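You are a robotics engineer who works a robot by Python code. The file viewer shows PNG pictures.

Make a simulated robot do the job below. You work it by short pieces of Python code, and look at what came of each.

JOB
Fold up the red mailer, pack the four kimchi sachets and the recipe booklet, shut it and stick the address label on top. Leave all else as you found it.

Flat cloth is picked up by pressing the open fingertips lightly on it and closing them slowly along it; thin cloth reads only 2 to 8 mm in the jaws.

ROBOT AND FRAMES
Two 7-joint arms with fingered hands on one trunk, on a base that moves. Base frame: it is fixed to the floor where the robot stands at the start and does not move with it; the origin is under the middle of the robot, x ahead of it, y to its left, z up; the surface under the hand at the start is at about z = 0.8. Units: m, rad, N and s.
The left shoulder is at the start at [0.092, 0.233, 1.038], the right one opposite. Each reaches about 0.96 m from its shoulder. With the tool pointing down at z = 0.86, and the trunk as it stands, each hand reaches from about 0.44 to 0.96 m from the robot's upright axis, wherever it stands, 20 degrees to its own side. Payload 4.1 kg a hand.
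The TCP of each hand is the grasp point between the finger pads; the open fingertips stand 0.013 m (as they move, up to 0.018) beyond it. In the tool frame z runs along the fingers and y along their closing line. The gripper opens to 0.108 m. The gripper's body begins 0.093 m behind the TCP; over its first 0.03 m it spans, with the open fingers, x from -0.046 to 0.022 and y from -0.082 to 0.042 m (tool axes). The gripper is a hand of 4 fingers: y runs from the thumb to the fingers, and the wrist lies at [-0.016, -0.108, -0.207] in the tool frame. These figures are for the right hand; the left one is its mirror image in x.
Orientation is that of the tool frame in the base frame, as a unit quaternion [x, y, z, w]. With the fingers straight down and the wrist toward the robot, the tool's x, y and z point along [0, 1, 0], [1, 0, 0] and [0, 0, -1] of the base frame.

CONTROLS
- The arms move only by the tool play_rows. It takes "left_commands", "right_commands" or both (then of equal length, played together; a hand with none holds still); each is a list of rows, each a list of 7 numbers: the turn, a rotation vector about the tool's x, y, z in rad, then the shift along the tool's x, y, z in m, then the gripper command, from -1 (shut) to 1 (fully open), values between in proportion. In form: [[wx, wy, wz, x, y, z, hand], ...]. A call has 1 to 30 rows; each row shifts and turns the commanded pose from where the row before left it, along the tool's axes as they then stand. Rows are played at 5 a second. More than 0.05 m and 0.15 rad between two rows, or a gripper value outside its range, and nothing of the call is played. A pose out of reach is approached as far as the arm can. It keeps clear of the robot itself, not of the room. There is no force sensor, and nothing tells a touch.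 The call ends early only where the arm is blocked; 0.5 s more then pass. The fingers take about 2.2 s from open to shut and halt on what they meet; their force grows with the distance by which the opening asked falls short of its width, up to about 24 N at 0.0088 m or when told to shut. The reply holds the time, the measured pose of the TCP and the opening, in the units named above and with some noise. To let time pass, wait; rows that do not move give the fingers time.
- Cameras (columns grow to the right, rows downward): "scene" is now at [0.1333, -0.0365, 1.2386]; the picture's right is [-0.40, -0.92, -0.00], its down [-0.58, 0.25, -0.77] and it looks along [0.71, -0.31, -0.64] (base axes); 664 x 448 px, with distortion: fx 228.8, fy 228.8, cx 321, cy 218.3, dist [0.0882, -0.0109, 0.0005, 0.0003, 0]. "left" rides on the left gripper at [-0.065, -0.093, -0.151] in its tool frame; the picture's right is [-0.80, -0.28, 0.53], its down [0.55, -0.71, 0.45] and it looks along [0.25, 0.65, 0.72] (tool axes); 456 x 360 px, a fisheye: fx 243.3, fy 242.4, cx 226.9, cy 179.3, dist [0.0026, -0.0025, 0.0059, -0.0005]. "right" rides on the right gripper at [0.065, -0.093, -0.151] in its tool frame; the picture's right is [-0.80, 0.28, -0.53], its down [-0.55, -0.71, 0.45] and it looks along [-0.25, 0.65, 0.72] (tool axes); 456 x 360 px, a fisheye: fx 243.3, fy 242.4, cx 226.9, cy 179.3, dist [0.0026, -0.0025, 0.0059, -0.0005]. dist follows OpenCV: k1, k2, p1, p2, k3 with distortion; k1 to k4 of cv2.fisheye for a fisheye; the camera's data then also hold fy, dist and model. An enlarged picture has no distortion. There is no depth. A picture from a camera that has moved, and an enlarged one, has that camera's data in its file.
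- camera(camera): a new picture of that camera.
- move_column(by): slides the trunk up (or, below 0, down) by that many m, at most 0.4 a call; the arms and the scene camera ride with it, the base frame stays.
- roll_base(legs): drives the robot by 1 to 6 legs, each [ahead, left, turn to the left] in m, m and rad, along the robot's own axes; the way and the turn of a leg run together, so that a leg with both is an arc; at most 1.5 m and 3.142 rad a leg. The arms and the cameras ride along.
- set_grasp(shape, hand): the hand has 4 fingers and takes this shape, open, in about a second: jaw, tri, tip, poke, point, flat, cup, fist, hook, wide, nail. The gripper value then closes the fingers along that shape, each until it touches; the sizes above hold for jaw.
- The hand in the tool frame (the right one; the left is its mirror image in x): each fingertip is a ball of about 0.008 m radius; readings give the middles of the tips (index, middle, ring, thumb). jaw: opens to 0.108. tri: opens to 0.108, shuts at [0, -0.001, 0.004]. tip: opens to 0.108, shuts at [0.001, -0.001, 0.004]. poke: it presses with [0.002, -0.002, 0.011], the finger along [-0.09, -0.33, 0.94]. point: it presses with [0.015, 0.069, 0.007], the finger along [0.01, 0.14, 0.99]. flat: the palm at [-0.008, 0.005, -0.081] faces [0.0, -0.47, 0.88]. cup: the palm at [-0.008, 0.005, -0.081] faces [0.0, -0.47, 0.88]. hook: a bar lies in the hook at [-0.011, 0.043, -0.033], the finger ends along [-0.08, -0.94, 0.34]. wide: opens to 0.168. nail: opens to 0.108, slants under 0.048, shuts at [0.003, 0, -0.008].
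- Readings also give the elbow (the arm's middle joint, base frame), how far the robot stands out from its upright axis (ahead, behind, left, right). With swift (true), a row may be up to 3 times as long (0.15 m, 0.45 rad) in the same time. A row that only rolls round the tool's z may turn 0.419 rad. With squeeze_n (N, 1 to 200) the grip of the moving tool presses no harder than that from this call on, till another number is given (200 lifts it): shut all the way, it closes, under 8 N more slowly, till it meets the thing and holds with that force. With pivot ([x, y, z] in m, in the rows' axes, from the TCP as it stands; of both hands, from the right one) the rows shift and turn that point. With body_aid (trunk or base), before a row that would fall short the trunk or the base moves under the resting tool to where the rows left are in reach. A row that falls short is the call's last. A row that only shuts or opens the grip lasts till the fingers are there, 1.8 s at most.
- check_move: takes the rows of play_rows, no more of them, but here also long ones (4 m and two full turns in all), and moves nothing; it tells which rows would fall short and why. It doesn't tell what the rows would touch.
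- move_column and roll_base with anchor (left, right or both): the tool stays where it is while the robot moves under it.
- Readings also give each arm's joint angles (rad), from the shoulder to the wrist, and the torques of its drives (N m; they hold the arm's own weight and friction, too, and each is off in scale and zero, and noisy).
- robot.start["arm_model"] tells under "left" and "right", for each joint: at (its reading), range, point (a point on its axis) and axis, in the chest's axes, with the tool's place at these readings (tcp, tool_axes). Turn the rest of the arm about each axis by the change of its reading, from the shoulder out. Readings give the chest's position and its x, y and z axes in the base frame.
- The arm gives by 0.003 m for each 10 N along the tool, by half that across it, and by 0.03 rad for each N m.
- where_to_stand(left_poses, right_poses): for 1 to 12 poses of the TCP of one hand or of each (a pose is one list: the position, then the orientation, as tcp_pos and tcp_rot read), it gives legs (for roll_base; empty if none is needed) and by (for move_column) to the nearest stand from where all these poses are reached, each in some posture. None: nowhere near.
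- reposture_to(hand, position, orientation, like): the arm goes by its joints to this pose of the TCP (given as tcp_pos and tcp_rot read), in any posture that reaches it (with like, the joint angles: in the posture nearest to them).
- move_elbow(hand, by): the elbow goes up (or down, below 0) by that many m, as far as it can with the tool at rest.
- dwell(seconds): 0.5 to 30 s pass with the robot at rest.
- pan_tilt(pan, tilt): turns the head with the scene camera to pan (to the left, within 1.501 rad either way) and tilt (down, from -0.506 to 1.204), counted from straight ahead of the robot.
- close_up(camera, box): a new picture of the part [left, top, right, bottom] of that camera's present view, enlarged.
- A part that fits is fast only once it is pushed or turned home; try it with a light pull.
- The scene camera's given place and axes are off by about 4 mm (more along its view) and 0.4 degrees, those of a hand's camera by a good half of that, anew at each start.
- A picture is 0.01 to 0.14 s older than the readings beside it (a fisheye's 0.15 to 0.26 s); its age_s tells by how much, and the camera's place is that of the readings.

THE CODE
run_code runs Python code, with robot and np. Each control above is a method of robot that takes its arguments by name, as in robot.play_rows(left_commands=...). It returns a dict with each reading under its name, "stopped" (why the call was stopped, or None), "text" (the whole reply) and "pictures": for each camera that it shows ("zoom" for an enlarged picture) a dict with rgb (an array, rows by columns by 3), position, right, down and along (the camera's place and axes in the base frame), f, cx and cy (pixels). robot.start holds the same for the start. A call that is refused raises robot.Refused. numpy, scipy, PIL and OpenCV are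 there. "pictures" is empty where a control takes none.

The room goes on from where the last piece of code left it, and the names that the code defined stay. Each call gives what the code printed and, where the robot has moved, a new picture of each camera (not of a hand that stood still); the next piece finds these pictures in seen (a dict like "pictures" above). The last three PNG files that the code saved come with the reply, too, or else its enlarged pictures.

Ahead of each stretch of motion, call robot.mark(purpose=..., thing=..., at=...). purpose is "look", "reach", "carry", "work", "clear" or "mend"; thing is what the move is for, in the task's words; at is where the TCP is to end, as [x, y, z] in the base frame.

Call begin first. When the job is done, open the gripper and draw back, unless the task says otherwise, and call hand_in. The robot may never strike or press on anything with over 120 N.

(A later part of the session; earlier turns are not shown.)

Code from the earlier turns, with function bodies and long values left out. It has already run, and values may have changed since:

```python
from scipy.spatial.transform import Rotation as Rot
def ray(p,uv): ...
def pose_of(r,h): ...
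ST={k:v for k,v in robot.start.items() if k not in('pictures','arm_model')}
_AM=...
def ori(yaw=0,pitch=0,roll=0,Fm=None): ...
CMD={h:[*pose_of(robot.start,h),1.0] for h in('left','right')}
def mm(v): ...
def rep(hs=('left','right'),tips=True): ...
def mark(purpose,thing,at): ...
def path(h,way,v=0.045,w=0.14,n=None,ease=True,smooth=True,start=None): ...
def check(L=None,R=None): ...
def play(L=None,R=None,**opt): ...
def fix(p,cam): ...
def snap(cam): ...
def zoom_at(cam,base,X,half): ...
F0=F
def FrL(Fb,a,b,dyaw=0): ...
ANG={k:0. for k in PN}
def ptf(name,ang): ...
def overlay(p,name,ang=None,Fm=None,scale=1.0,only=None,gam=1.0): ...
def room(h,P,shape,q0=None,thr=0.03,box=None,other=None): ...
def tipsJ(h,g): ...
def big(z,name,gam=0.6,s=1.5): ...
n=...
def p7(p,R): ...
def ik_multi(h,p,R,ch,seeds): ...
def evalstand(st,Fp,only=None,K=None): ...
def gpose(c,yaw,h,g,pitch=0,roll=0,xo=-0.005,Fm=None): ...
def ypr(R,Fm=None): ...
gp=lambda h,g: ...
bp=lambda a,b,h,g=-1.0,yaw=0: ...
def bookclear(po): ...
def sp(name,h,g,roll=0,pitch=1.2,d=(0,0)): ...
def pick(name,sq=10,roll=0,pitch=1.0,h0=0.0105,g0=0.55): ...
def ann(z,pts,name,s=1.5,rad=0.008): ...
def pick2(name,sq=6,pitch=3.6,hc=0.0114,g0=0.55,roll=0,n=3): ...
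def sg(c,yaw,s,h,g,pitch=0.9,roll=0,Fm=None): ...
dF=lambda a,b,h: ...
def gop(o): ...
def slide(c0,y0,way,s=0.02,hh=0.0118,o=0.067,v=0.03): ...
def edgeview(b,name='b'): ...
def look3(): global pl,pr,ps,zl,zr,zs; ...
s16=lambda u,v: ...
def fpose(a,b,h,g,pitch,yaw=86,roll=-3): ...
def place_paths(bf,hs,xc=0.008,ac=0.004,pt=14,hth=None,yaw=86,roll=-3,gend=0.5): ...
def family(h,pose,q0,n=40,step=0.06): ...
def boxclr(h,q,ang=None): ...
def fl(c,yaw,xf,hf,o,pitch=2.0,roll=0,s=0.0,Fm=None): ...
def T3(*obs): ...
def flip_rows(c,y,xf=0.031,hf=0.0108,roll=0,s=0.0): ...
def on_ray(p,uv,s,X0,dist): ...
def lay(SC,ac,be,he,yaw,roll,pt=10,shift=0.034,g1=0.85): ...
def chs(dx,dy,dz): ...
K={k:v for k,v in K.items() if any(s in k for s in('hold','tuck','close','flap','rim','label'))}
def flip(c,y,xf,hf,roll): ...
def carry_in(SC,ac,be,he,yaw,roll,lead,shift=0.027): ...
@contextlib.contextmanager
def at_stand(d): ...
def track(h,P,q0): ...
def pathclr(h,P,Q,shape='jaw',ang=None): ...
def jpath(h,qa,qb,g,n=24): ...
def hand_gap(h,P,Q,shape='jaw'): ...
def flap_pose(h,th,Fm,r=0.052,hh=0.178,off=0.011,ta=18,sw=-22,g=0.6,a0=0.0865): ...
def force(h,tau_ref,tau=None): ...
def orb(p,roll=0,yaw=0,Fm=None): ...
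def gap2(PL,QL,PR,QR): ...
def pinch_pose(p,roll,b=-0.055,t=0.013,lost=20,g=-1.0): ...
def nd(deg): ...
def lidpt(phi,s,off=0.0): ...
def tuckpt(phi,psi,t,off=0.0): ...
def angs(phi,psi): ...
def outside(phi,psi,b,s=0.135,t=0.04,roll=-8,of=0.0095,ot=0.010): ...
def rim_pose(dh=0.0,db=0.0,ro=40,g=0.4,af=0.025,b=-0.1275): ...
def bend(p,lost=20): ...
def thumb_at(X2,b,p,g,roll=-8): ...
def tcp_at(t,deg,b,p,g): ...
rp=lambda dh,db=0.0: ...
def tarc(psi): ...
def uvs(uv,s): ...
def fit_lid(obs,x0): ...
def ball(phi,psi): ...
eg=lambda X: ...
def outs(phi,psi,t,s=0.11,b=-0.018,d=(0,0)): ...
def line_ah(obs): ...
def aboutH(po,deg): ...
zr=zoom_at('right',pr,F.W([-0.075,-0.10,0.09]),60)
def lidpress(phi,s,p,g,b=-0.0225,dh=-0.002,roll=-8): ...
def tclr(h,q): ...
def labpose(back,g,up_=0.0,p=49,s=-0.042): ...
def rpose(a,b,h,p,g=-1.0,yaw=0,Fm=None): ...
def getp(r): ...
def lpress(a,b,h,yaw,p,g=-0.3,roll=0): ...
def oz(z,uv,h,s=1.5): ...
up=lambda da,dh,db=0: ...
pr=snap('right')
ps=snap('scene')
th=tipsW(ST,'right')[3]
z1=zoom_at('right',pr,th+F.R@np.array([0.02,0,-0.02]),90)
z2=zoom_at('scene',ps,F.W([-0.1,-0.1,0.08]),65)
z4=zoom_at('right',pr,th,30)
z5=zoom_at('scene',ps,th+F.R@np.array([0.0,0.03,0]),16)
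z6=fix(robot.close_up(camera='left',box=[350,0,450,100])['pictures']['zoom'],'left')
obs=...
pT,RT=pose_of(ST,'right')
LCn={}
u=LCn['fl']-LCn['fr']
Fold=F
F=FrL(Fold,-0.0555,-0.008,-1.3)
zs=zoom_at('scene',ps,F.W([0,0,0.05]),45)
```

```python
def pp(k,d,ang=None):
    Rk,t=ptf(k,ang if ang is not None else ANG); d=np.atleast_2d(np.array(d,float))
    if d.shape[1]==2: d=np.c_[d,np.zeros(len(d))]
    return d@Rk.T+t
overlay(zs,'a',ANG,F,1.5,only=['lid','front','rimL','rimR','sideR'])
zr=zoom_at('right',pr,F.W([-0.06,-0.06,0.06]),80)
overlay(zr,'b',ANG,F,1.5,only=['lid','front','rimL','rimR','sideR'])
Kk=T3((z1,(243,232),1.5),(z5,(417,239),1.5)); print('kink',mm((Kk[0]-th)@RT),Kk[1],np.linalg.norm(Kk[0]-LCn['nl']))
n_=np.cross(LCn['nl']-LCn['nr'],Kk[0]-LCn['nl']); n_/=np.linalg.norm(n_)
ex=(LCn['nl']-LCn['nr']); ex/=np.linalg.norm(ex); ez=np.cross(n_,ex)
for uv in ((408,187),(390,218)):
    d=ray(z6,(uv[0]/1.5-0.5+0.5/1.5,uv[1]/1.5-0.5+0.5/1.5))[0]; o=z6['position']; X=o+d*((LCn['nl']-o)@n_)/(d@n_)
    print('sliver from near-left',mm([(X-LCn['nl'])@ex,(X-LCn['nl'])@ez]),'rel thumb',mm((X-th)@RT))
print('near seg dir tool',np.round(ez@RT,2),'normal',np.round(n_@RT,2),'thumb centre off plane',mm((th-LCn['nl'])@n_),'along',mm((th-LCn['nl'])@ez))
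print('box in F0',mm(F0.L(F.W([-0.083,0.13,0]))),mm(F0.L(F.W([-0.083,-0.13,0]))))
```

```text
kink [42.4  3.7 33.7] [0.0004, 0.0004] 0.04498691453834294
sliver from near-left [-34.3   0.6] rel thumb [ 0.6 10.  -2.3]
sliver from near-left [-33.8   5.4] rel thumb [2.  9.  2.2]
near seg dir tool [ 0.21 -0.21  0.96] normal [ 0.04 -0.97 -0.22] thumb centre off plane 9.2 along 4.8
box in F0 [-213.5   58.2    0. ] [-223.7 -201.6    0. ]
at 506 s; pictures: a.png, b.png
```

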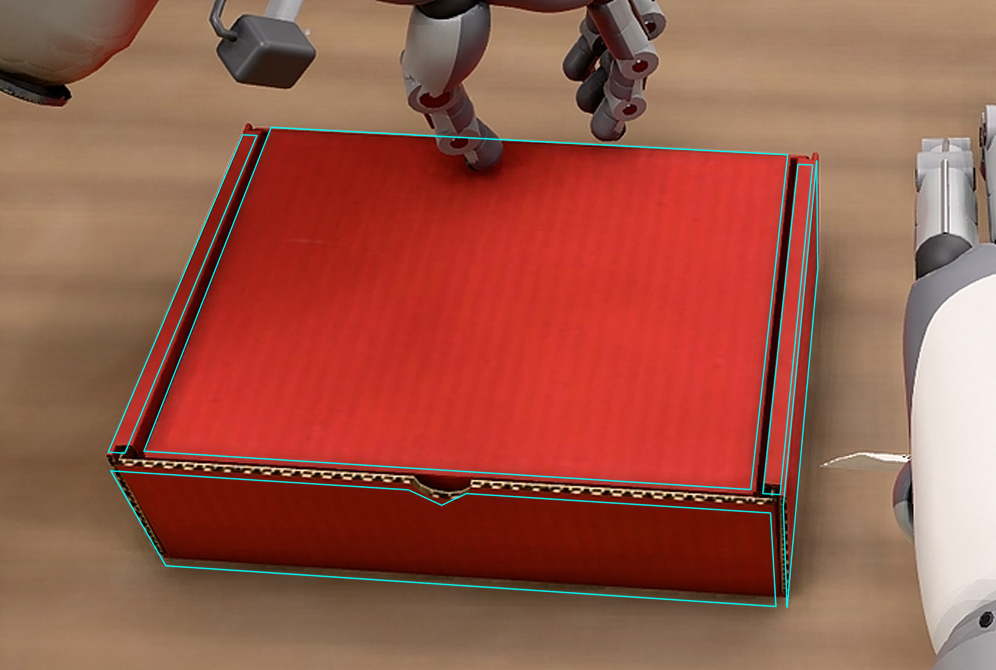

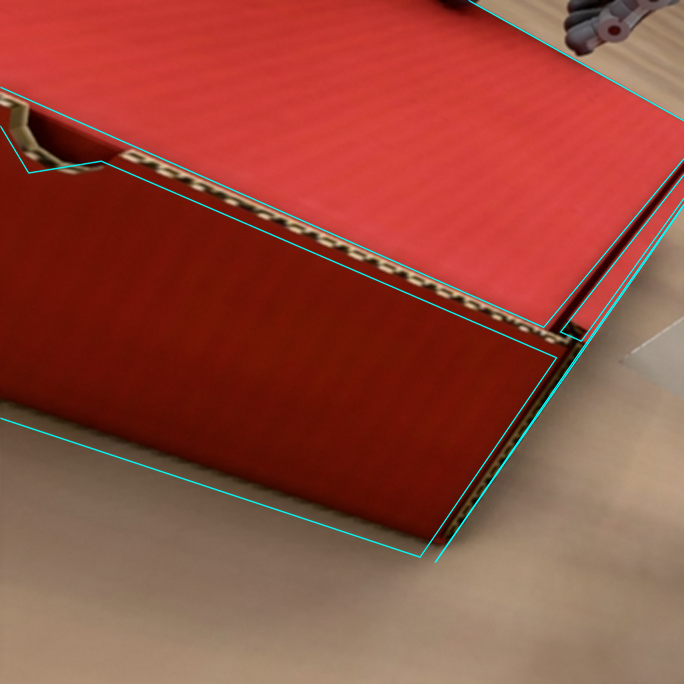

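```python
EXt=ex@RT; EZt=ez@RT; EXt=EXt-EZt*(EXt@EZt); EXt/=np.linalg.norm(EXt); THt=(th-pT)@RT
print(EXt,EZt,THt,mm(tipsJ('right',0.6)[3]))
def Rlab(theta,yaw=0):
    "hand orientation that puts the label's near panel theta deg below level, square to the box"
    t=np.radians(theta); ezW=np.array([np.cos(t),0,-np.sin(t)]); exW=np.array([0,1.,0])
    A_=np.c_[exW,np.cross(ezW,exW),ezW]; B_=np.c_[EXt,np.cross(EZt,EXt),EZt]
    return F.R@Rot.from_euler('z',yaw,degrees=True).as_matrix()@A_@B_.T
def thpose(a,b,h,theta,g=0.6):
    R=Rlab(theta); t=THt+tipsJ('right',g)[3]-tipsJ('right',0.6)[3]; return (F.W([a,b,h])-R@t,R,g)
qR=np.array(ST['right_joint angles']); qL=np.array(ST['left_joint angles'])
print(_AM['right']['rg'].round(2).tolist())
for g in (0.6,0.0,-0.4):
  for theta in (35,45,55,65):
    low=thpose(-0.052,-0.016,0.095,theta,g)
    PR=path('right',[thpose(-0.06,-0.19,0.2,theta,g),thpose(-0.01,-0.016,0.19,theta,g),low],v=0.03)
    QR,err,mg,dq=track('right',PR,qR)
    out=[]
    for roll in (0,15,30):
        R=F.R@Rot.from_euler('y',roll,degrees=True).as_matrix()@F.R.T@ori(-75,0,0)
        pr_=(F.W([0.035,-0.035,0.089])-R@tipsJ('left',-0.5)[:2].mean(0),R,-0.5)
        PL=path('left',[pr_],v=0.03); QL,e2,m2,d2=track('left',PL,qL)
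        out.append((roll,round(m2,2),gap2(PL[-1:],QL[-1:],PR[-1:],QR[-1:])[:3]))
    print(g,theta,np.round(QR[-1],2),'%.4f %.2f %.2f'%(err,mg,dq),tclr('right',QR[-1]),out)
```

```text
[ 0.9778  0.0849 -0.1918] [ 0.2056 -0.2067  0.9566] [-0.0071 -0.0549  0.0031] [ -5.4 -50.6   2.2]
[[-1.15, 2.97], [-0.4, 2.57], [-2.57, 2.57], [0.03, 2.51], [-2.86, 2.86], [-2.01, 2.01], [-3.0, 3.0]]
0.6 35 [ 0.52 -0.01 -1.33  1.35 -1.33 -1.73  1.49] 0.0001 0.24 0.12 (0.047, 'drum') [(0, np.float64(0.22), (0.004, 'thumb', 'indextip')), (15, np.float64(0.03), (0.028, 'thumb', 'indextip')), (30, np.float64(0.03), (0.05, 'thumb', 'indextip'))]
0.6 45 [ 0.53 -0.01 -1.31  1.44 -1.16 -1.73  1.4 ] 0.0001 0.24 0.12 (0.072, 'elbow') [(0, np.float64(0.22), (-0.011, 'thumb', 'indextip')), (15, np.float64(0.03), (0.012, 'thumb', 'indextip')), (30, np.float64(0.03), (0.032, 'thumb', 'indextip'))]
0.6 55 [ 0.55 -0.01 -1.27  1.51 -0.99 -1.74  1.32] 0.0001 0.18 0.12 (0.08, 'elbow') [(0, np.float64(0.22), (-0.021, 'thumb', 'indextip')), (15, np.float64(0.03), (-0.003, 'thumb', 'indextip')), (30, np.float64(0.03), (0.015, 'thumb', 'indextip'))]
0.6 65 [ 0.57 -0.02 -1.21  1.57 -0.81 -1.76  1.24] 0.0000 0.11 0.14 (0.089, 'elbow') [(0, np.float64(0.22), (-0.017, 'thumb', 'index')), (15, np.float64(0.03), (-0.016, 'thumb', 'indextip')), (30, np.float64(0.03), (-0.0, 'thumb', 'indextip'))]
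0.0 35 [ 0.49 -0.01 -1.34  1.33 -1.35 -1.73  1.52] 0.0001 0.25 0.12 (0.045, 'drum') [(0, np.float64(0.22), (0.018, 'thumb', 'indextip')), (15, np.float64(0.03), (0.037, 'thumb', 'indextip')), (30, np.float64(0.03), (0.051, 'thumb', 'indextip'))]
0.0 45 [ 0.5  -0.01 -1.32  1.43 -1.18 -1.73  1.42] 0.0001 0.25 0.12 (0.07, 'drum') [(0, np.float64(0.22), (0.009, 'thumb', 'indextip')), (15, np.float64(0.03), (0.026, 'thumb', 'indextip')), (30, np.float64(0.03), (0.039, 'thumb', 'indextip'))]
0.0 55 [ 0.52 -0.01 -1.28  1.52 -1.01 -1.74  1.33] 0.0001 0.19 0.12 (0.08, 'elbow') [(0, np.float64(0.22), (0.002, 'thumb', 'indextip')), (15, np.float64(0.03), (0.016, 'thumb', 'indextip')), (30, np.float64(0.03), (0.027, 'thumb', 'indextip'))]
0.0 65 [ 0.54 -0.02 -1.23  1.58 -0.84 -1.77  1.25] 0.0001 0.11 0.16 (0.088, 'elbow') [(0, np.float64(0.22), (-0.004, 'thumb', 'indextip')), (15, np.float64(0.03), (0.007, 'thumb', 'indextip')), (30, np.float64(0.03), (0.016, 'thumb', 'indextip'))]
-0.4 35 [ 0.47 -0.01 -1.35  1.31 -1.36 -1.73  1.54] 0.0001 0.25 0.12 (0.046, 'drum') [(0, np.float64(0.22), (0.03, 'thumb', 'indextip')), (15, np.float64(0.03), (0.044, 'thumb', 'indextip')), (30, np.float64(0.03), (0.053, 'thumb', 'indextip'))]
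-0.4 45 [ 0.48 -0.01 -1.33  1.42 -1.2  -1.73  1.43] 0.0001 0.25 0.12 (0.069, 'drum') [(0, np.float64(0.22), (0.024, 'thumb', 'indextip')), (15, np.float64(0.03), (0.036, 'thumb', 'indextip')), (30, np.float64(0.03), (0.044, 'thumb', 'indextip'))]
-0.4 55 [ 0.5  -0.01 -1.29  1.51 -1.03 -1.74  1.34] 0.0001 0.19 0.13 (0.08, 'elbow') [(0, np.float64(0.22), (0.018, 'thumb', 'indextip')), (15, np.float64(0.03), (0.028, 'thumb', 'indextip')), (30, np.float64(0.03), (0.035, 'thumbtip', 'indextip'))]
-0.4 65 [ 0.52 -0.02 -1.24  1.59 -0.86 -1.77  1.25] 0.0001 0.11 0.17 (0.088, 'elbow') [(0, np.float64(0.22), (0.011, 'thumb', 'mid')), (15, np.float64(0.03), (0.022, 'thumb', 'indextip')), (30, np.float64(0.03), (0.027, 'thumbtip', 'indextip'))]
at 506 s; pictures: none, as the robot has not moved
```

```python
gR=-0.4
hov=thpose(-0.012,-0.016,0.205,58,gR)
pc,Rc,_=CMD['right']
PR=path('right',[(pc+np.array([0,0,0.03])+F.R@np.array([0.005,-0.002,0]),None,0.45),thpose(-0.075,-0.175,0.212,58,0.1),thpose(-0.025,-0.07,0.212,58,-0.3),hov],v=0.017,w=0.06)
pc,Rc,_=CMD['left']
rd=lpress(0.045,0.070,0.125,-78,0.5)
PL=path('left',[(pc+np.array([0,0,0.025]),None,None),rd],n=10)
QR,err,mg,dq=track('right',PR,qR); print(len(PR),np.round(QR[-1],2),err,mg,dq)
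QL,err,mg,dq=track('left',PL,qL); print(len(PL),np.round(QL[-1],2),err,mg,dq)
print(gap2(PL,QL,PR,QR),pathclr('left',PL[2:],QL[2:]),pathclr('right',PR,QR))
room('left',PL,'jaw'); room('right',PR,'jaw')
c=check(L=PL,R=PR)
# the label's free corners along the way, if it kept its present hang
for p_,R_,g_ in PR:
    sh=tipsJ('right',g_)[3]-tipsJ('right',0.6)[3]
    print([mm(F.L(p_+R_@((LCn[k]-pT)@RT+sh))).round().tolist() for k in ('fl','fr')])
```

```text
17 [ 0.66 -0.03 -1.13  1.69 -0.88 -1.8   1.08] 0.0001706058877657541 0.11335314308212929 0.06898137087164513
10 [ 1.73  0.85 -2.47  1.55  0.29  0.57  1.04] 0.00018527593326228935 0.09543432859690348 0.060810049829720436
(0.05, 'palm', 'indextip', 16) (0.023, 'indextip', 'lid', 0) (0.105, 'elbow', 'sideR', 16)
left rows 10 ik err 0.0002 q [ 1.73  0.85 -2.47  1.55  0.29  0.57  1.04] {}
right rows 17 ik err 0.0002 q [ 0.66 -0.03 -1.13  1.69 -0.88 -1.8   1.08] {}
check: every row is in reach
left fingertips at the last pose, as now bent (base frame): [[0.586, -0.062, 0.925], [0.605, -0.062, 0.925], [0.622, -0.062, 0.928], [0.596, -0.009, 0.926]]
right fingertips at the last pose, as now bent (base frame): [[0.586, -0.129, 1.057], [0.581, -0.146, 1.061], [0.574, -0.162, 1.067], [0.504, -0.137, 0.988]]
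[[-65.0, -143.0, 83.0], [-60.0, -216.0, 66.0]]
[[-61.0, -144.0, 101.0], [-56.0, -217.0, 84.0]]
[[-54.0, -146.0, 109.0], [-50.0, -220.0, 94.0]]
[[-44.0, -146.0, 114.0], [-43.0, -220.0, 104.0]]
[[-34.0, -143.0, 118.0], [-34.0, -218.0, 112.0]]
[[-23.0, -138.0, 120.0], [-26.0, -214.0, 118.0]]
[[-15.0, -128.0, 121.0], [-18.0, -204.0, 119.0]]
[[-7.0, -115.0, 122.0], [-10.0, -190.0, 119.0]]
[[1.0, -100.0, 122.0], [-2.0, -175.0, 120.0]]
[[8.0, -83.0, 122.0], [6.0, -158.0, 120.0]]
[[16.0, -66.0, 121.0], [13.0, -142.0, 119.0]]
[[22.0, -50.0, 121.0], [20.0, -125.0, 119.0]]
[[28.0, -33.0, 120.0], [25.0, -108.0, 118.0]]
[[32.0, -18.0, 119.0], [30.0, -93.0, 117.0]]
[[36.0, -2.0, 117.0], [34.0, -77.0, 115.0]]
[[40.0, 14.0, 114.0], [37.0, -61.0, 112.0]]
[[41.0, 21.0, 113.0], [39.0, -54.0, 111.0]]
at 506 s; pictures: scene
```

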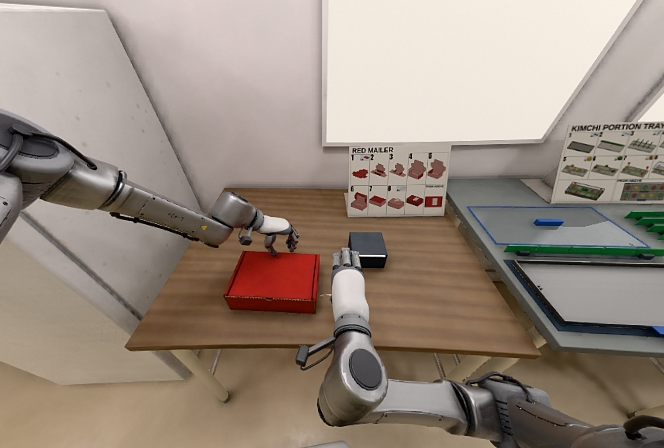

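```python
mark('mend','address label',hov[0])
r=play(L=PL,R=PR)
rep()
pr=snap('right'); ps=snap('scene'); pl=snap('left')
Xl=F.W([0.025,-0.02,0.16])
z1=zoom_at('right',pr,Xl,90); big(z1,'a',0.7,1.5)
z2=zoom_at('scene',ps,Xl,50); big(z2,'b',0.7,1.5)
z3=zoom_at('left',pl,Xl,120); big(z3,'c',0.7,1.5)
```

```text
left tcp [ 39.   95.4 129.8] meas-cmd [ 0.1 -0.7  1. ] rot err [-0.005  0.002  0.002] open 0.0397 jaw
   tips tool [[-9.2, 25.9, 4.5], [9.9, 27.7, 4.2], [27.0, 27.3, 0.9], [1.6, -28.7, 2.9]] 
   tips F [[35.4, 68.1, 125.6], [54.4, 70.3, 126.0], [71.1, 74.2, 129.3], [34.7, 123.8, 126.5]]
   q [ 1.69  0.91 -2.37  1.54  0.11  0.57  1.16] tau [23.06, 3.85, 5.9, -1.14, 0.66, 0.31, 0.11] elbow [-0.21  0.3   0.55]
right tcp [  8.4  -8.  224.7] meas-cmd [ 1.9  1.8 -2.2] rot err [-0.004 -0.007 -0.002] open 0.0335 jaw
   tips tool [[8.2, 19.7, 3.0], [-10.1, 23.1, 3.1], [-27.7, 21.6, 0.1], [-0.3, -15.4, 1.4]] 
   tips F [[25.2, 1.1, 234.6], [26.3, -16.5, 240.6], [21.7, -33.2, 245.2], [-1.7, -9.9, 213.1]]
   q [ 0.66 -0.03 -1.14  1.69 -0.89 -1.81  1.08] tau [15.53, -5.92, 6.34, 8.09, -1.0, 0.24, -0.04] elbow [-0.21 -0.3   0.16]
t 510.9
at 512 s; pictures: scene, right, left, a.png, b.png, c.png
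```

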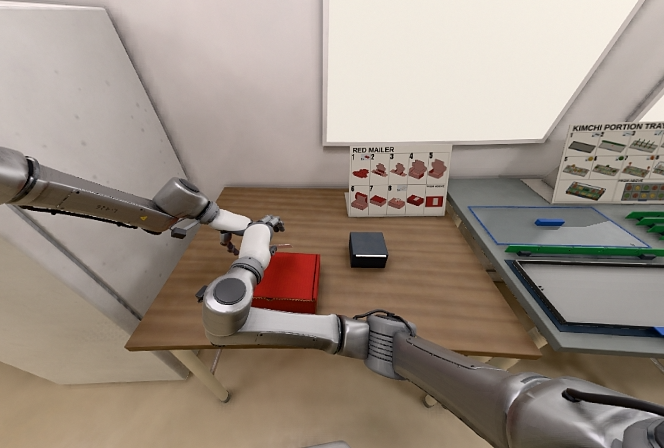

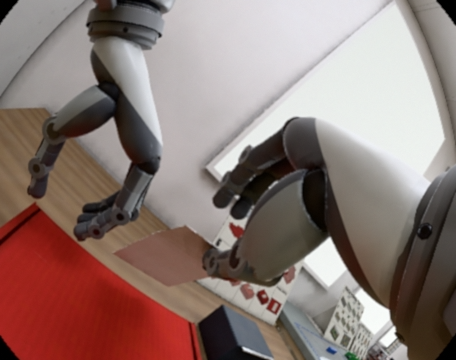

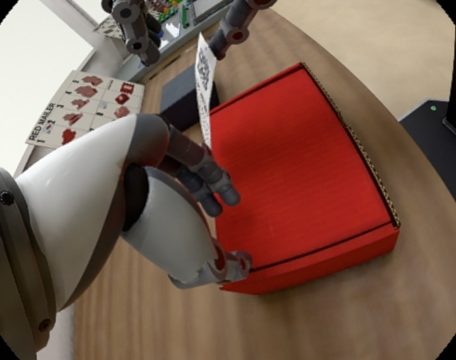

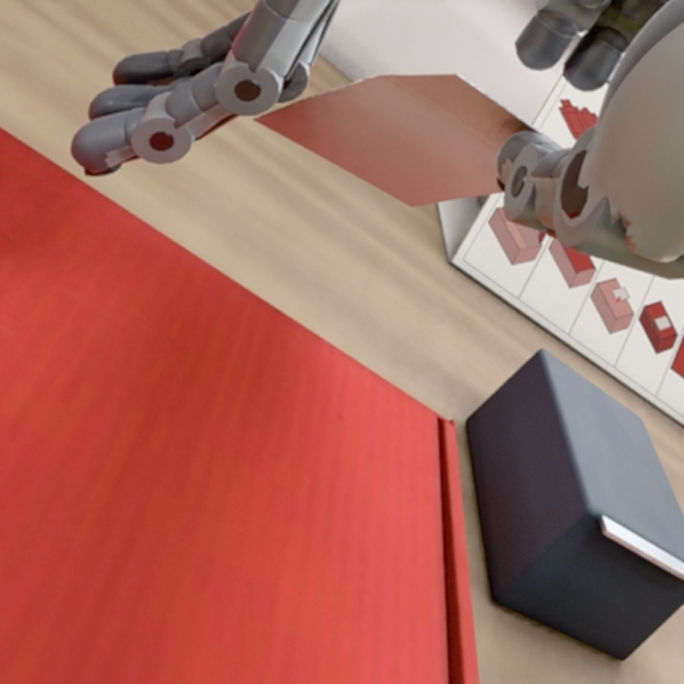

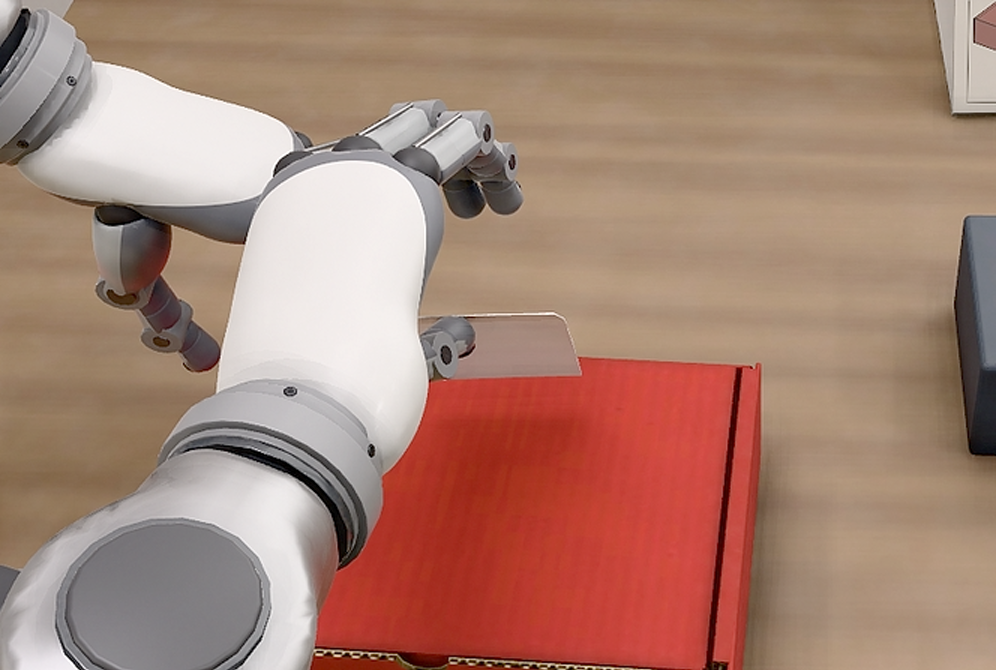

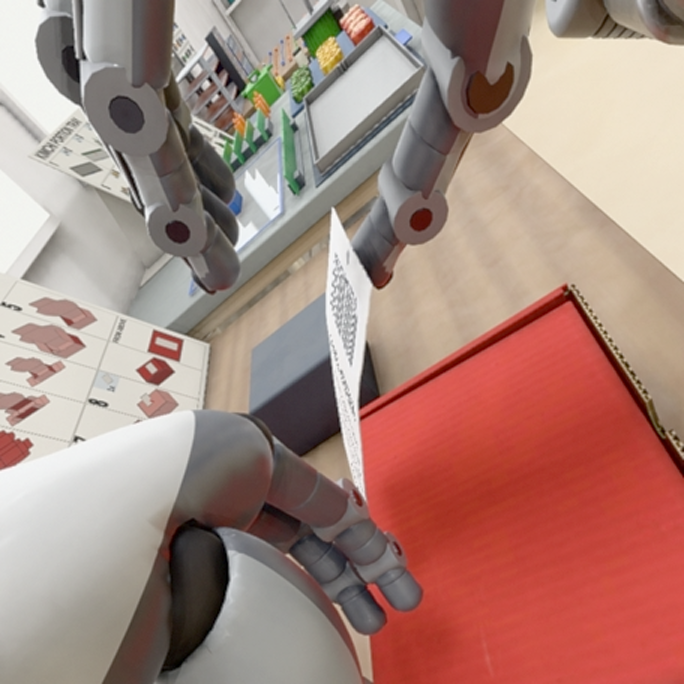

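```python
rr=robot.camera(camera='right'); print([k for k in rr.keys()][:8]); print(rr.get('right_fingertips'),rr.get('right_opening'),rr.get('t'))
obs={'fl':[(z1,(255,119),1.5)],'fr':[(z1,(411,206),1.5),(z2,(582,375),1.5)],'nl':[(z1,(455,74),1.5),(z3,(372,289),1.5)],'nr':[(z2,(554,313),1.5),(z3,(333,208),1.5)]}
L2={}
for k,o in obs.items():
    if len(o)>1:
        X,e=T3(*o); L2[k]=X; print(k,mm(F.L(X)),e)
for X in on_ray(z1,(255,119),1.5,L2['fr'],0.076): print('fl',mm(F.L(X)))
X,e=T3((z1,(520,150),1.5),(z2,(455,335),1.5),(z3,(372,262),1.5)); print('thumb',mm(F.L(X)),e)
print('thumb cmd',mm(F.L(CMD['right'][0]+CMD['right'][1]@tipsJ('right',-0.4)[3])))
```

```text
['stopped', 'text', 'taken', 'pictures']
None None None
fr [ 44.6 -38.6 146.3] [0.025, 0.025]
nl [-13.5  28.3 219.7] [0.0033, 0.0033]
nr [ -2.7 -55.2 213.7] [0.0014, 0.0014]
fl [ 59.8  39.3 149.9]
fl [ 59.8  39.3 149.9]
thumb [ -9.1  -9.8 210.3] [0.0103, 0.0083, 0.0035]
thumb cmd [ -9.4 -13.8 208.3]
at 512 s; pictures: none, as the robot has not moved
```

```python
pr=snap('right'); ps=snap('scene'); pl=snap('left')
z1=zoom_at('right',pr,Xl,70); big(z1,'a',0.7,1.5)
z2=zoom_at('scene',ps,F.W([0.0,-0.02,0.18]),25); big(z2,'b',0.7,1.5)
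z3=zoom_at('left',pl,Xl,110); big(z3,'c',0.7,1.5)
rr=robot.camera(camera='right'); print(rr['text'][:500])
```

```text
taken
at 512 s; pictures: a.png, b.png, c.png
```

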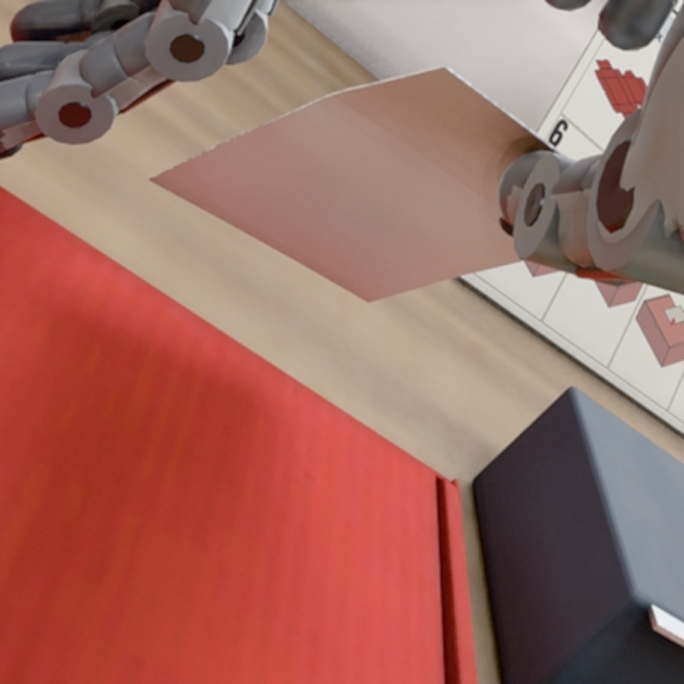

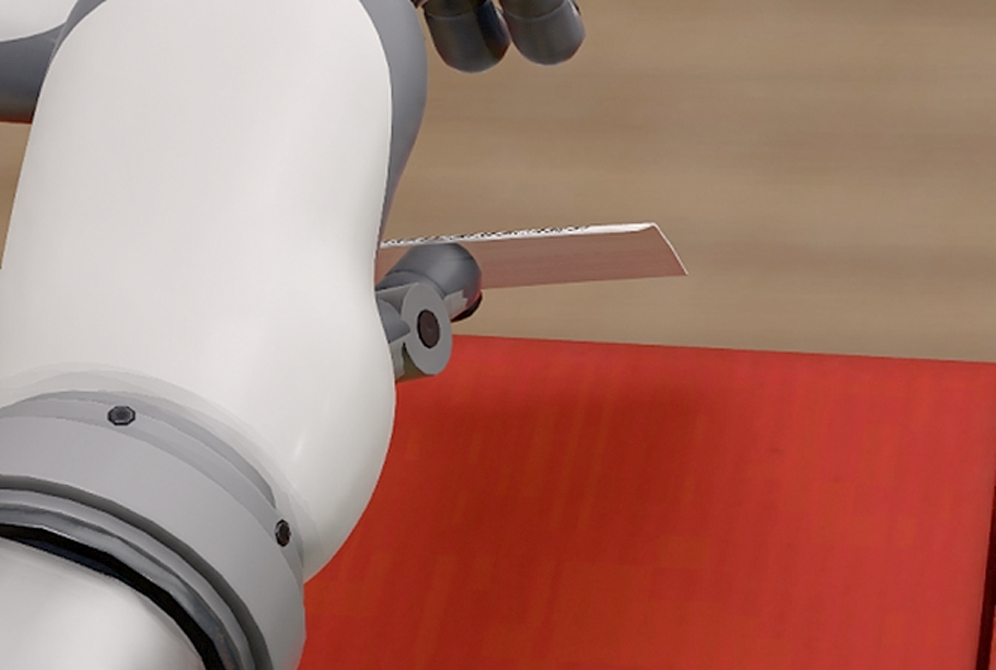

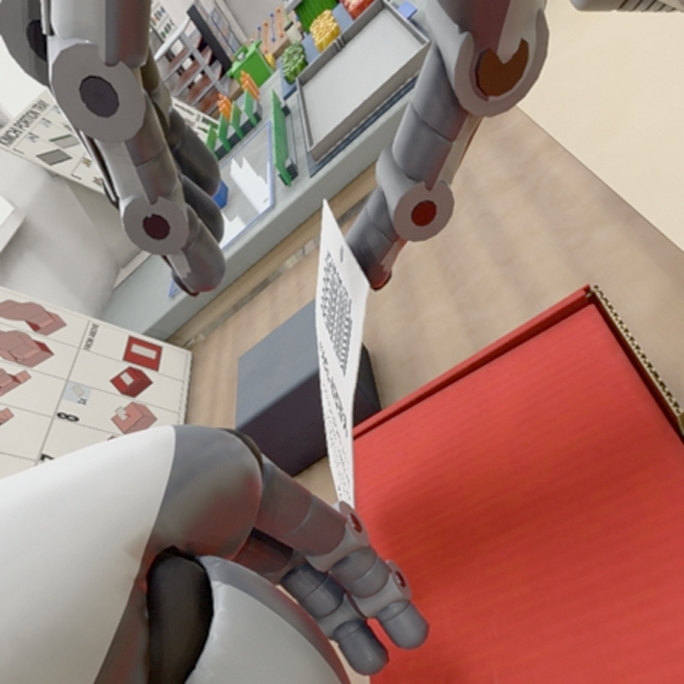

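```python
obs={'fr':[(z1,(369,302),1.5),(z2,(688,274),1.5)],'nl':[(z1,(446,67),1.5),(z3,(367,287),1.5)],'nr':[(z2,(654,223),1.5),(z3,(324,199),1.5)]}
L2={}
for k,o in obs.items():
    X,e=T3(*o); L2[k]=X; print(k,mm(F.L(X)),e)
for X in on_ray(z1,(149,180),1.5,L2['fr'],0.076): print('fl by width',mm(F.L(X)))
for X in on_ray(z1,(149,180),1.5,L2['nl'],0.1135): print('fl by length',mm(F.L(X)))
for X in on_ray(z1,(369,302),1.5,L2['nr'],0.1135): print('fr by length',mm(F.L(X)))
for X in on_ray(z2,(688,274),1.5,L2['nr'],0.1135): print('fr by length scene',mm(F.L(X)))
X,e=T3((z1,(540,190),1.5),(z2,(447,278),1.5),(z3,(365,255),1.5)); print('thumb',mm(F.L(X)),e)
print(np.linalg.norm(L2['nl']-L2['nr']))
```

```text
fr [ 68.5 -44.7 125.8] [0.0003, 0.0003]
nl [-11.6  22.5 215.2] [0.0, 0.0]
nr [  0.7 -56.2 216.6] [0.0014, 0.0014]
fl by width [ 57.9  30.5 123.5]
fl by width [ 93.9  22.7 101.7]
fl by length [-114.9   67.7  227.9]
fl by length [ 56.2  30.9 124.5]
fr by length [-71.7  30.4 205.1]
fr by length [ 67.9 -44.6 125.9]
fr by length scene [-77.8 -82.5 294.2]
fr by length scene [ 68.4 -44.7 126.3]
thumb [ -7.9 -13.9 208.1] [0.0015, 0.0012, 0.0013]
0.0796576940072926
at 512 s; pictures: none, as the robot has not moved
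```

```python
pT,RT=pose_of(ST,'right')
thW=F.W([-0.0079,-0.0139,0.2081]); THt2=(thW-pT)@RT; print('thumb in tool',mm(THt2))
flW=F.W([0.057,0.0307,0.124]); frW=F.W([0.0684,-0.0447,0.126])
FE=np.array([(flW-pT)@RT,(frW-pT)@RT])
def Rlab2(dth):
    return F.R@Rot.from_euler('y',dth,degrees=True).as_matrix()@Rot.from_euler('x',1.3,degrees=True).as_matrix()@Rot.from_euler('z',-8.5,degrees=True).as_matrix()@F.R.T@RT
def thp(a,b,h,dth=0,g=-0.4):
    R=Rlab2(dth); return (F.W([a,b,h])-R@(THt2+tipsJ('right',g)[3]-tipsJ('right',-0.4)[3]),R,g)
for dth in (0,-5):
    p_,R_,_=thp(0,0,0,dth); print(dth,mm(F.L(p_+FE@R_.T)).tolist())
qR=np.array(ST['right_joint angles']); qL=np.array(ST['left_joint angles'])
bb=-0.016
for d0,d1 in ((0,0),(-5,5),(-5,10),(-5,20)):
    a0=49.6+d0
    ts=np.linspace(a0,6.5,7)
    way=[thp(0.060-0.109*np.cos(np.radians(a0)),bb,0.0815+0.109*np.sin(np.radians(a0))+0.012,d0)]+[thp(0.060-0.109*np.cos(np.radians(t)),bb,0.0815+0.109*np.sin(np.radians(t)),d0+(d1-d0)*(i/6)**2) for i,t in enumerate(ts)]
    PR=path('right',way,v=0.009,w=0.05)
    QR,err,mg,dq=track('right',PR,qR)
    pr_=lpress(0.042,-0.040,0.089,-78,0.5); PL=path('left',[pr_],v=0.03); QL,e2,m2,d2=track('left',PL,qL)
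    print(d0,d1,len(PR),np.round(QR[-1],2),'%.4f %.2f %.2f'%(err,mg,dq),tclr('right',QR[-1]),pathclr('right',PR,QR),gap2(PL[-1:],QL[-1:],PR[-1:],QR[-1:]),round(m2,2))
```

```text
thumb in tool [ -3.6 -23.7   1.3]
0 [[70.8, 36.4, -83.3], [70.9, -39.9, -83.0]]
-5 [[77.8, 36.4, -76.8], [77.9, -39.9, -76.5]]
0 0 16 [ 0.51 -0.09 -1.25  1.43 -1.   -1.85  1.37] 0.0001 0.14 0.04 (0.083, 'elbow') (0.005, 'thumbtip', 'lid', 15) (0.026, 'thumb', 'indextip', 0) 0.2
-5 5 16 [ 0.5  -0.1  -1.21  1.46 -0.94 -1.84  1.31] 0.0001 0.14 0.05 (0.088, 'elbow') (0.005, 'thumbtip', 'lid', 15) (0.023, 'thumb', 'index', 0) 0.2
-5 10 16 [ 0.5  -0.11 -1.16  1.49 -0.88 -1.85  1.25] 0.0002 0.14 0.05 (0.092, 'elbow') (0.005, 'thumbtip', 'lid', 15) (0.019, 'thumb', 'index', 0) 0.2
-5 20 18 [ 0.5  -0.15 -1.07  1.52 -0.76 -1.86  1.15] 0.0002 0.14 0.05 (0.101, 'elbow') (0.004, 'thumbtip', 'lid', 17) (0.01, 'thumb', 'index', 0) 0.2
at 512 s; pictures: none, as the robot has not moved
```

```python
bb=-0.018; d0,d1=-5,10; a0=49.6+d0
ts=np.linspace(a0,6.5,7)
way=[thp(0.060-0.109*np.cos(np.radians(a0)),bb,0.0815+0.109*np.sin(np.radians(a0))+0.012,d0)]+[thp(0.060-0.109*np.cos(np.radians(t)),bb,0.0815+0.109*np.sin(np.radians(t)),d0+(d1-d0)*(i/6)**2) for i,t in enumerate(ts)]
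PR=path('right',way,v=0.009,w=0.05)
PL=path('left',[lpress(0.044,0.05,0.125,-78,0.5),lpress(0.042,-0.040,0.106,-78,0.5)],n=10)
PL=[tuple(CMD['left'])]*(len(PR)-8)+PL
QR,err,mg,dq=track('right',PR,qR); QL,e2,m2,d2=track('left',PL,qL); print(gap2(PL,QL,PR,QR))
c=check(L=PL,R=PR)
assert 'every row is in reach' in c['text']
mark('mend','address label',PR[-1][0])
r=play(L=PL,R=PR)
rep()
def look_lab(hr=70,hs=40,hl=110,X=None):
    global pr,ps,pl,z1,z2,z3
    X=F.W([0.0,-0.02,0.085]) if X is None else X
    pr=snap('right'); ps=snap('scene'); pl=snap('left')
    z1=zoom_at('right',pr,X,hr); z2=zoom_at('scene',ps,X,hs); z3=zoom_at('left',pl,X,hl)
    for z,n in ((z1,'a'),(z2,'b'),(z3,'c')):
        if z is not None: big(z,n,0.7,1.5)
look_lab()
```

```text
(0.022, 'thumb', 'index', 17)
check: every row is in reach
left fingertips at the last pose, as now bent (base frame): [[0.564, -0.169, 0.907], [0.583, -0.17, 0.907], [0.6, -0.169, 0.91], [0.573, -0.115, 0.907]]
right fingertips at the last pose, as now bent (base frame): [[0.533, -0.13, 0.915], [0.527, -0.148, 0.919], [0.518, -0.163, 0.926], [0.489, -0.131, 0.891]]
left tcp [ 35.2 -14.  109.7] meas-cmd [-0.7 -0.1 -0.1] rot err [-0.005  0.002  0.002] open 0.0397 jaw
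   tips tool [[-9.2, 25.9, 4.5], [9.9, 27.7, 4.2], [27.0, 27.3, 0.9], [1.6, -28.7, 2.9]] 
   tips F [[31.6, -41.3, 105.5], [50.6, -39.2, 105.9], [67.3, -35.2, 109.2], [30.9, 14.3, 106.4]]
   q [ 1.67  0.75 -2.29  1.61  0.1   0.37  1.28] tau [22.05, 4.82, 6.55, -0.63, 0.38, 0.18, 0.01] elbow [-0.18  0.26  0.54]
right tcp [-28.2 -16.7 106.1] meas-cmd [ 0.5 -1.8 -1.2] rot err [-0.004 -0.004  0.002] open 0.0316 jaw
   tips tool [[9.9, 24.1, 3.4], [-9.7, 24.0, 4.3], [-28.4, 24.1, 0.6], [-1.8, -25.4, 2.8]] 
   tips F [[-4.6, -9.1, 114.8], [-7.9, -28.1, 118.3], [-13.3, -44.9, 125.4], [-48.0, -18.4, 90.0]]
   q [ 0.65 -0.04 -1.32  1.52 -0.67 -2.    1.4 ] tau [15.47, -6.84, 6.1, 7.86, -1.18, -0.09, 0.01] elbow [-0.22 -0.3   0.16]
t 516.4
at 516 s; pictures: scene, right, left, a.png, b.png, c.png
```

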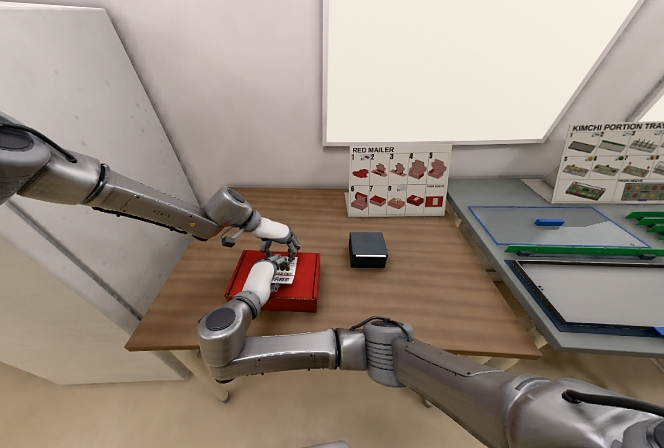

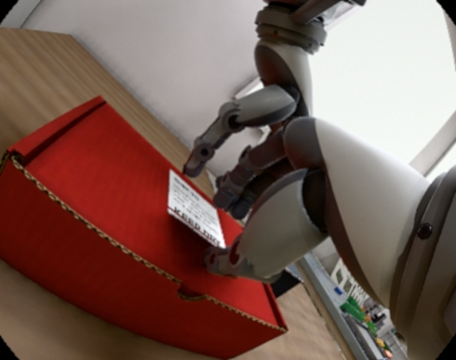

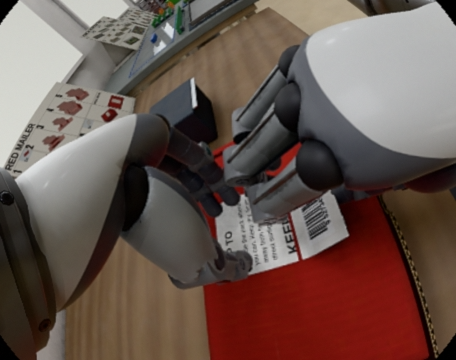

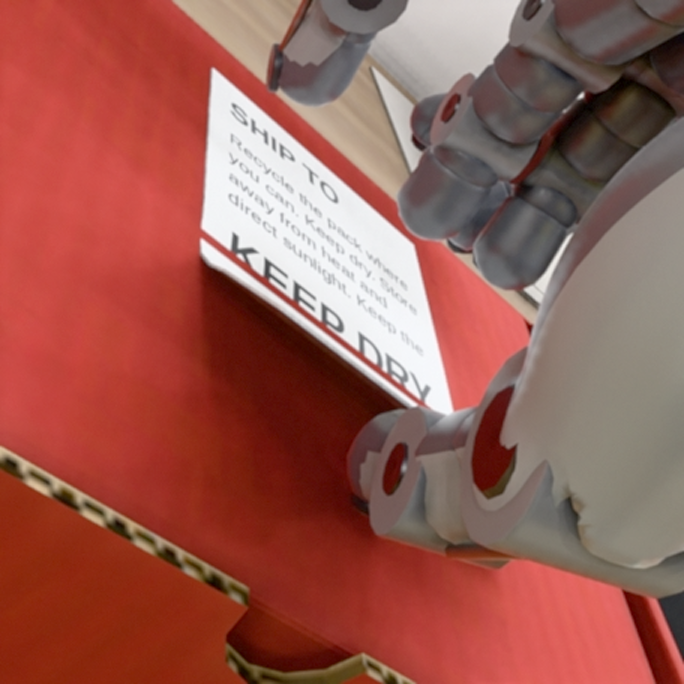

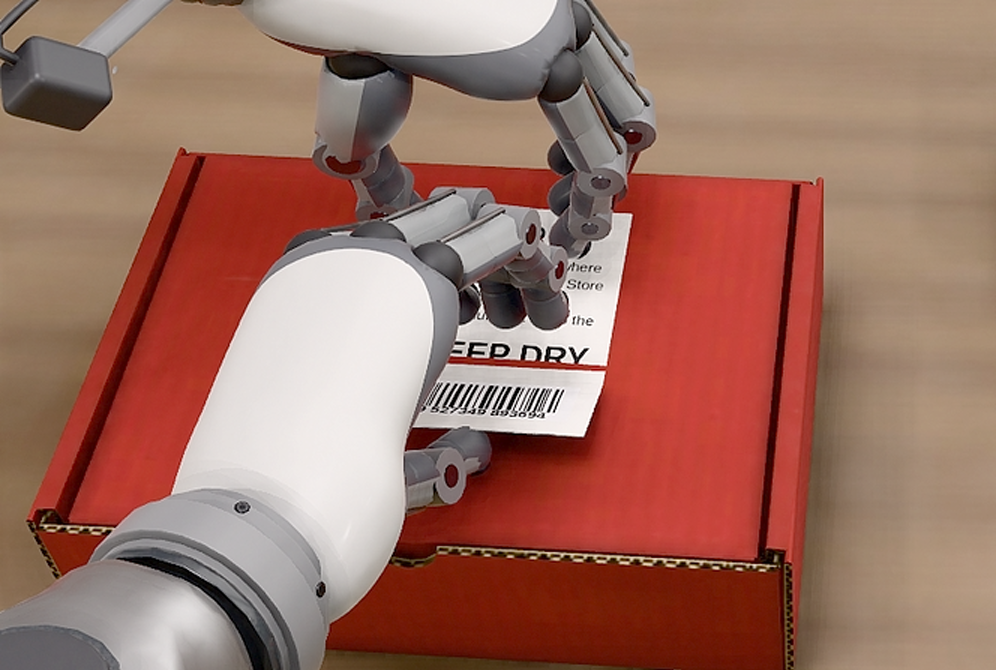

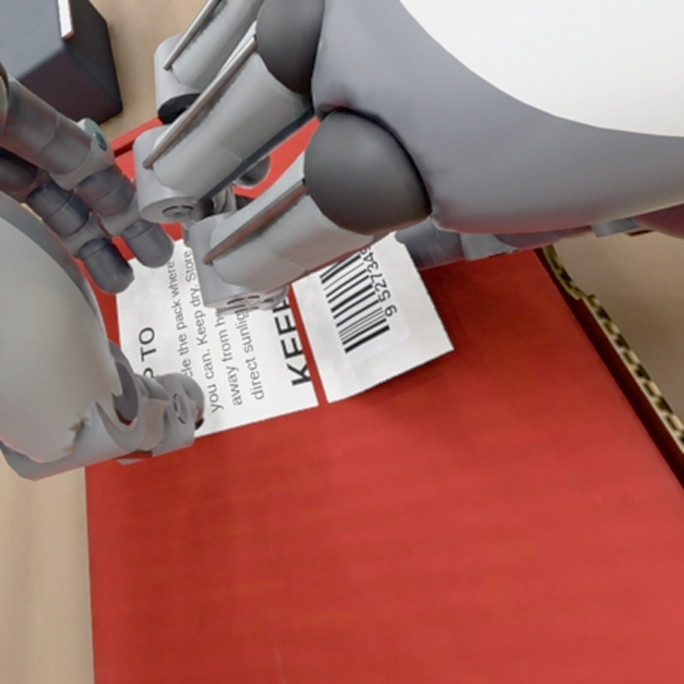

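```python
print('scene far-right',oz(z2,(632,213),0.081),'bend right',oz(z2,(607,367),0.081))
print('right cam far-left',oz(z1,(212,67),0.081),'far-right',oz(z1,(413,243),0.081),'bend left',oz(z1,(200,234),0.081))
print('left cam bend-left',oz(z3,(323,404),0.081),'left edge',oz(z3,(197,436),0.081),'far edge',oz(z3,(117,295),0.081),oz(z3,(121,345),0.081))
X,e=T3((z3,(454,349),1.5),(z1,(205,263),1.5)); print('near-left',mm(F.L(X)),e)
z4=zoom_at('left',pl,F.W([-0.01,0.01,0.082]),30); big(z4,'a',0.8,1.5)
z5=zoom_at('scene',ps,F.W([-0.02,-0.035,0.085]),12); big(z5,'b',0.8,1.5)
z6=zoom_at('right',pr,F.W([-0.03,0.0,0.09]),35); big(z6,'c',0.6,1.5)
```

```text
scene far-right [ 67.9 -58.1  81. ] bend right [ -3.1 -59.4  81. ]
right cam far-left [68.3 18.3 81. ] far-right [ 69.7 -58.8  81. ] bend left [-7.7 20.4 81. ]
left cam bend-left [-3.5 17.6 81. ] left edge [40.5 17.  81. ] far edge [ 67.3 -46.2  81. ] [ 67.5 -24.   81. ]
near-left [-41.9  23.8  95.2] [0.0073, 0.0073]
at 516 s; pictures: a.png, b.png, c.png
```

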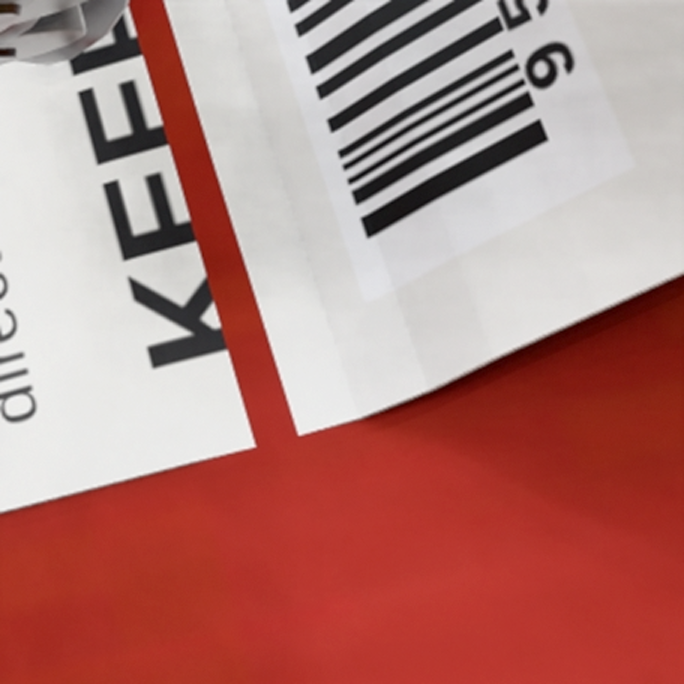

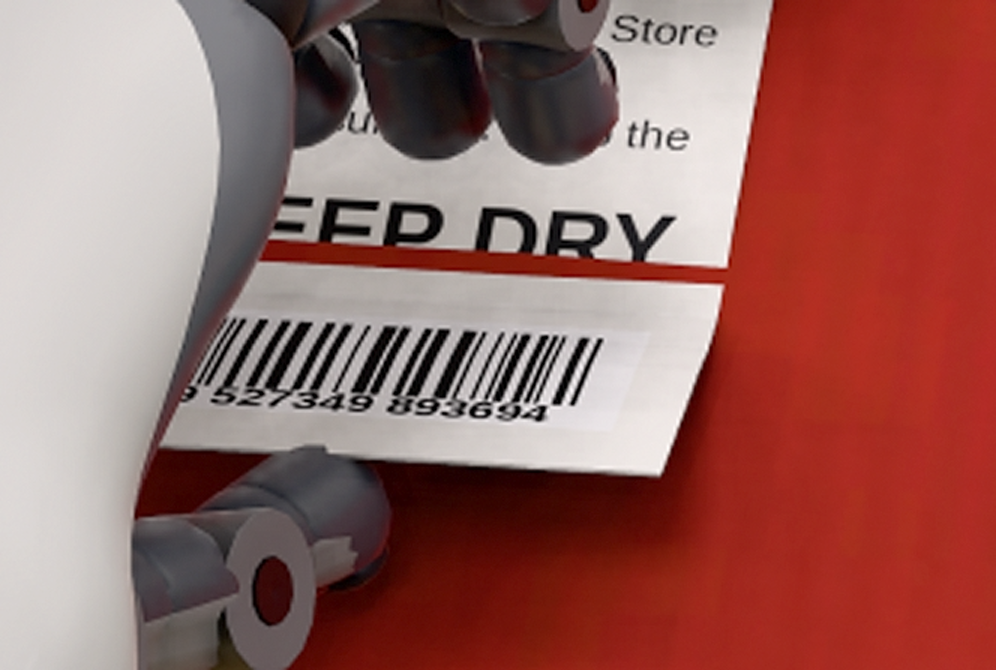

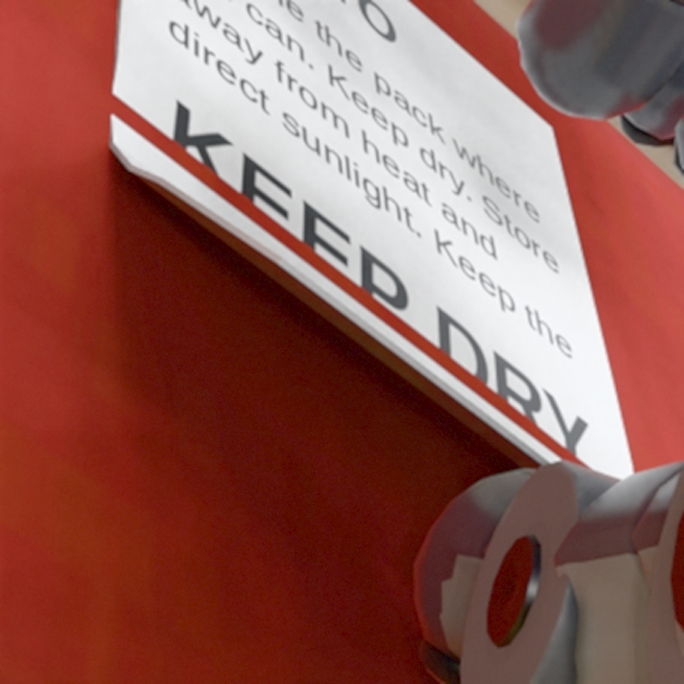

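```python
tauL=np.array(ST['left_joint torques']); tauR=np.array(ST['right_joint torques'])
prs=lpress(0.046,-0.046,0.080,-78,0.5)
PL=path('left',[lpress(0.046,-0.046,0.094,-78,0.5),prs],v=0.005)
p0,R0,g0=CMD['right']
PR=[tuple(CMD['right'])]*(len(PL)+2)+[(p0+F.R@np.array([-d,0,0.001]),R0,g0) for d in (0.002,0.0045,0.007)]
c=check(L=PL,R=PR)
mark('work','address label',prs[0])
r=play(L=PL,R=PR)
rep(); print(force('left',tauL),force('right',tauR))
look_lab()
```

```text
check: every row is in reach
left fingertips at the last pose, as now bent (base frame): [[0.567, -0.176, 0.881], [0.586, -0.177, 0.881], [0.603, -0.176, 0.884], [0.576, -0.122, 0.881]]
right fingertips at the last pose, as now bent (base frame): [[0.526, -0.129, 0.916], [0.52, -0.146, 0.92], [0.511, -0.161, 0.927], [0.483, -0.13, 0.892]]
left tcp [ 38.8 -21.3  91.2] meas-cmd [-1.1 -1.4  7.4] rot err [0.001 0.002 0.002] open 0.0364 jaw
   tips tool [[-8.8, 25.7, 4.9], [9.5, 24.1, 3.1], [27.0, 27.3, 0.9], [1.8, -24.0, 1.5]] 
   tips F [[35.5, -48.3, 86.5], [53.1, -43.0, 88.3], [70.8, -42.5, 90.6], [35.6, 2.5, 89.5]]
   q [ 1.64  0.71 -2.28  1.56  0.11  0.36  1.27] tau [15.5, 2.17, 0.79, 0.77, -0.29, -0.42, -0.11] elbow [-0.17  0.25  0.52]
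right tcp [-35.2 -16.  107.2] meas-cmd [ 0.5 -1.  -1.1] rot err [-0.004 -0.003  0.   ] open 0.0338 jaw
   tips tool [[9.9, 24.1, 3.4], [-9.7, 24.0, 4.3], [-28.4, 24.1, 0.6], [-0.6, -24.2, 2.9]] 
   tips F [[-11.6, -8.3, 115.9], [-14.9, -27.3, 119.4], [-20.3, -44.2, 126.5], [-53.8, -16.6, 91.4]]
   q [ 0.66 -0.03 -1.34  1.54 -0.66 -2.02  1.4 ] tau [14.83, -7.29, 6.53, 8.05, -1.14, -0.26, -0.05] elbow [-0.22 -0.3   0.15]
t 519.3
[ -1.2   0.3 -13.2] [-1.3 -0.6  0.1]
at 519 s; pictures: scene, right, left, a.png, b.png, c.png
```

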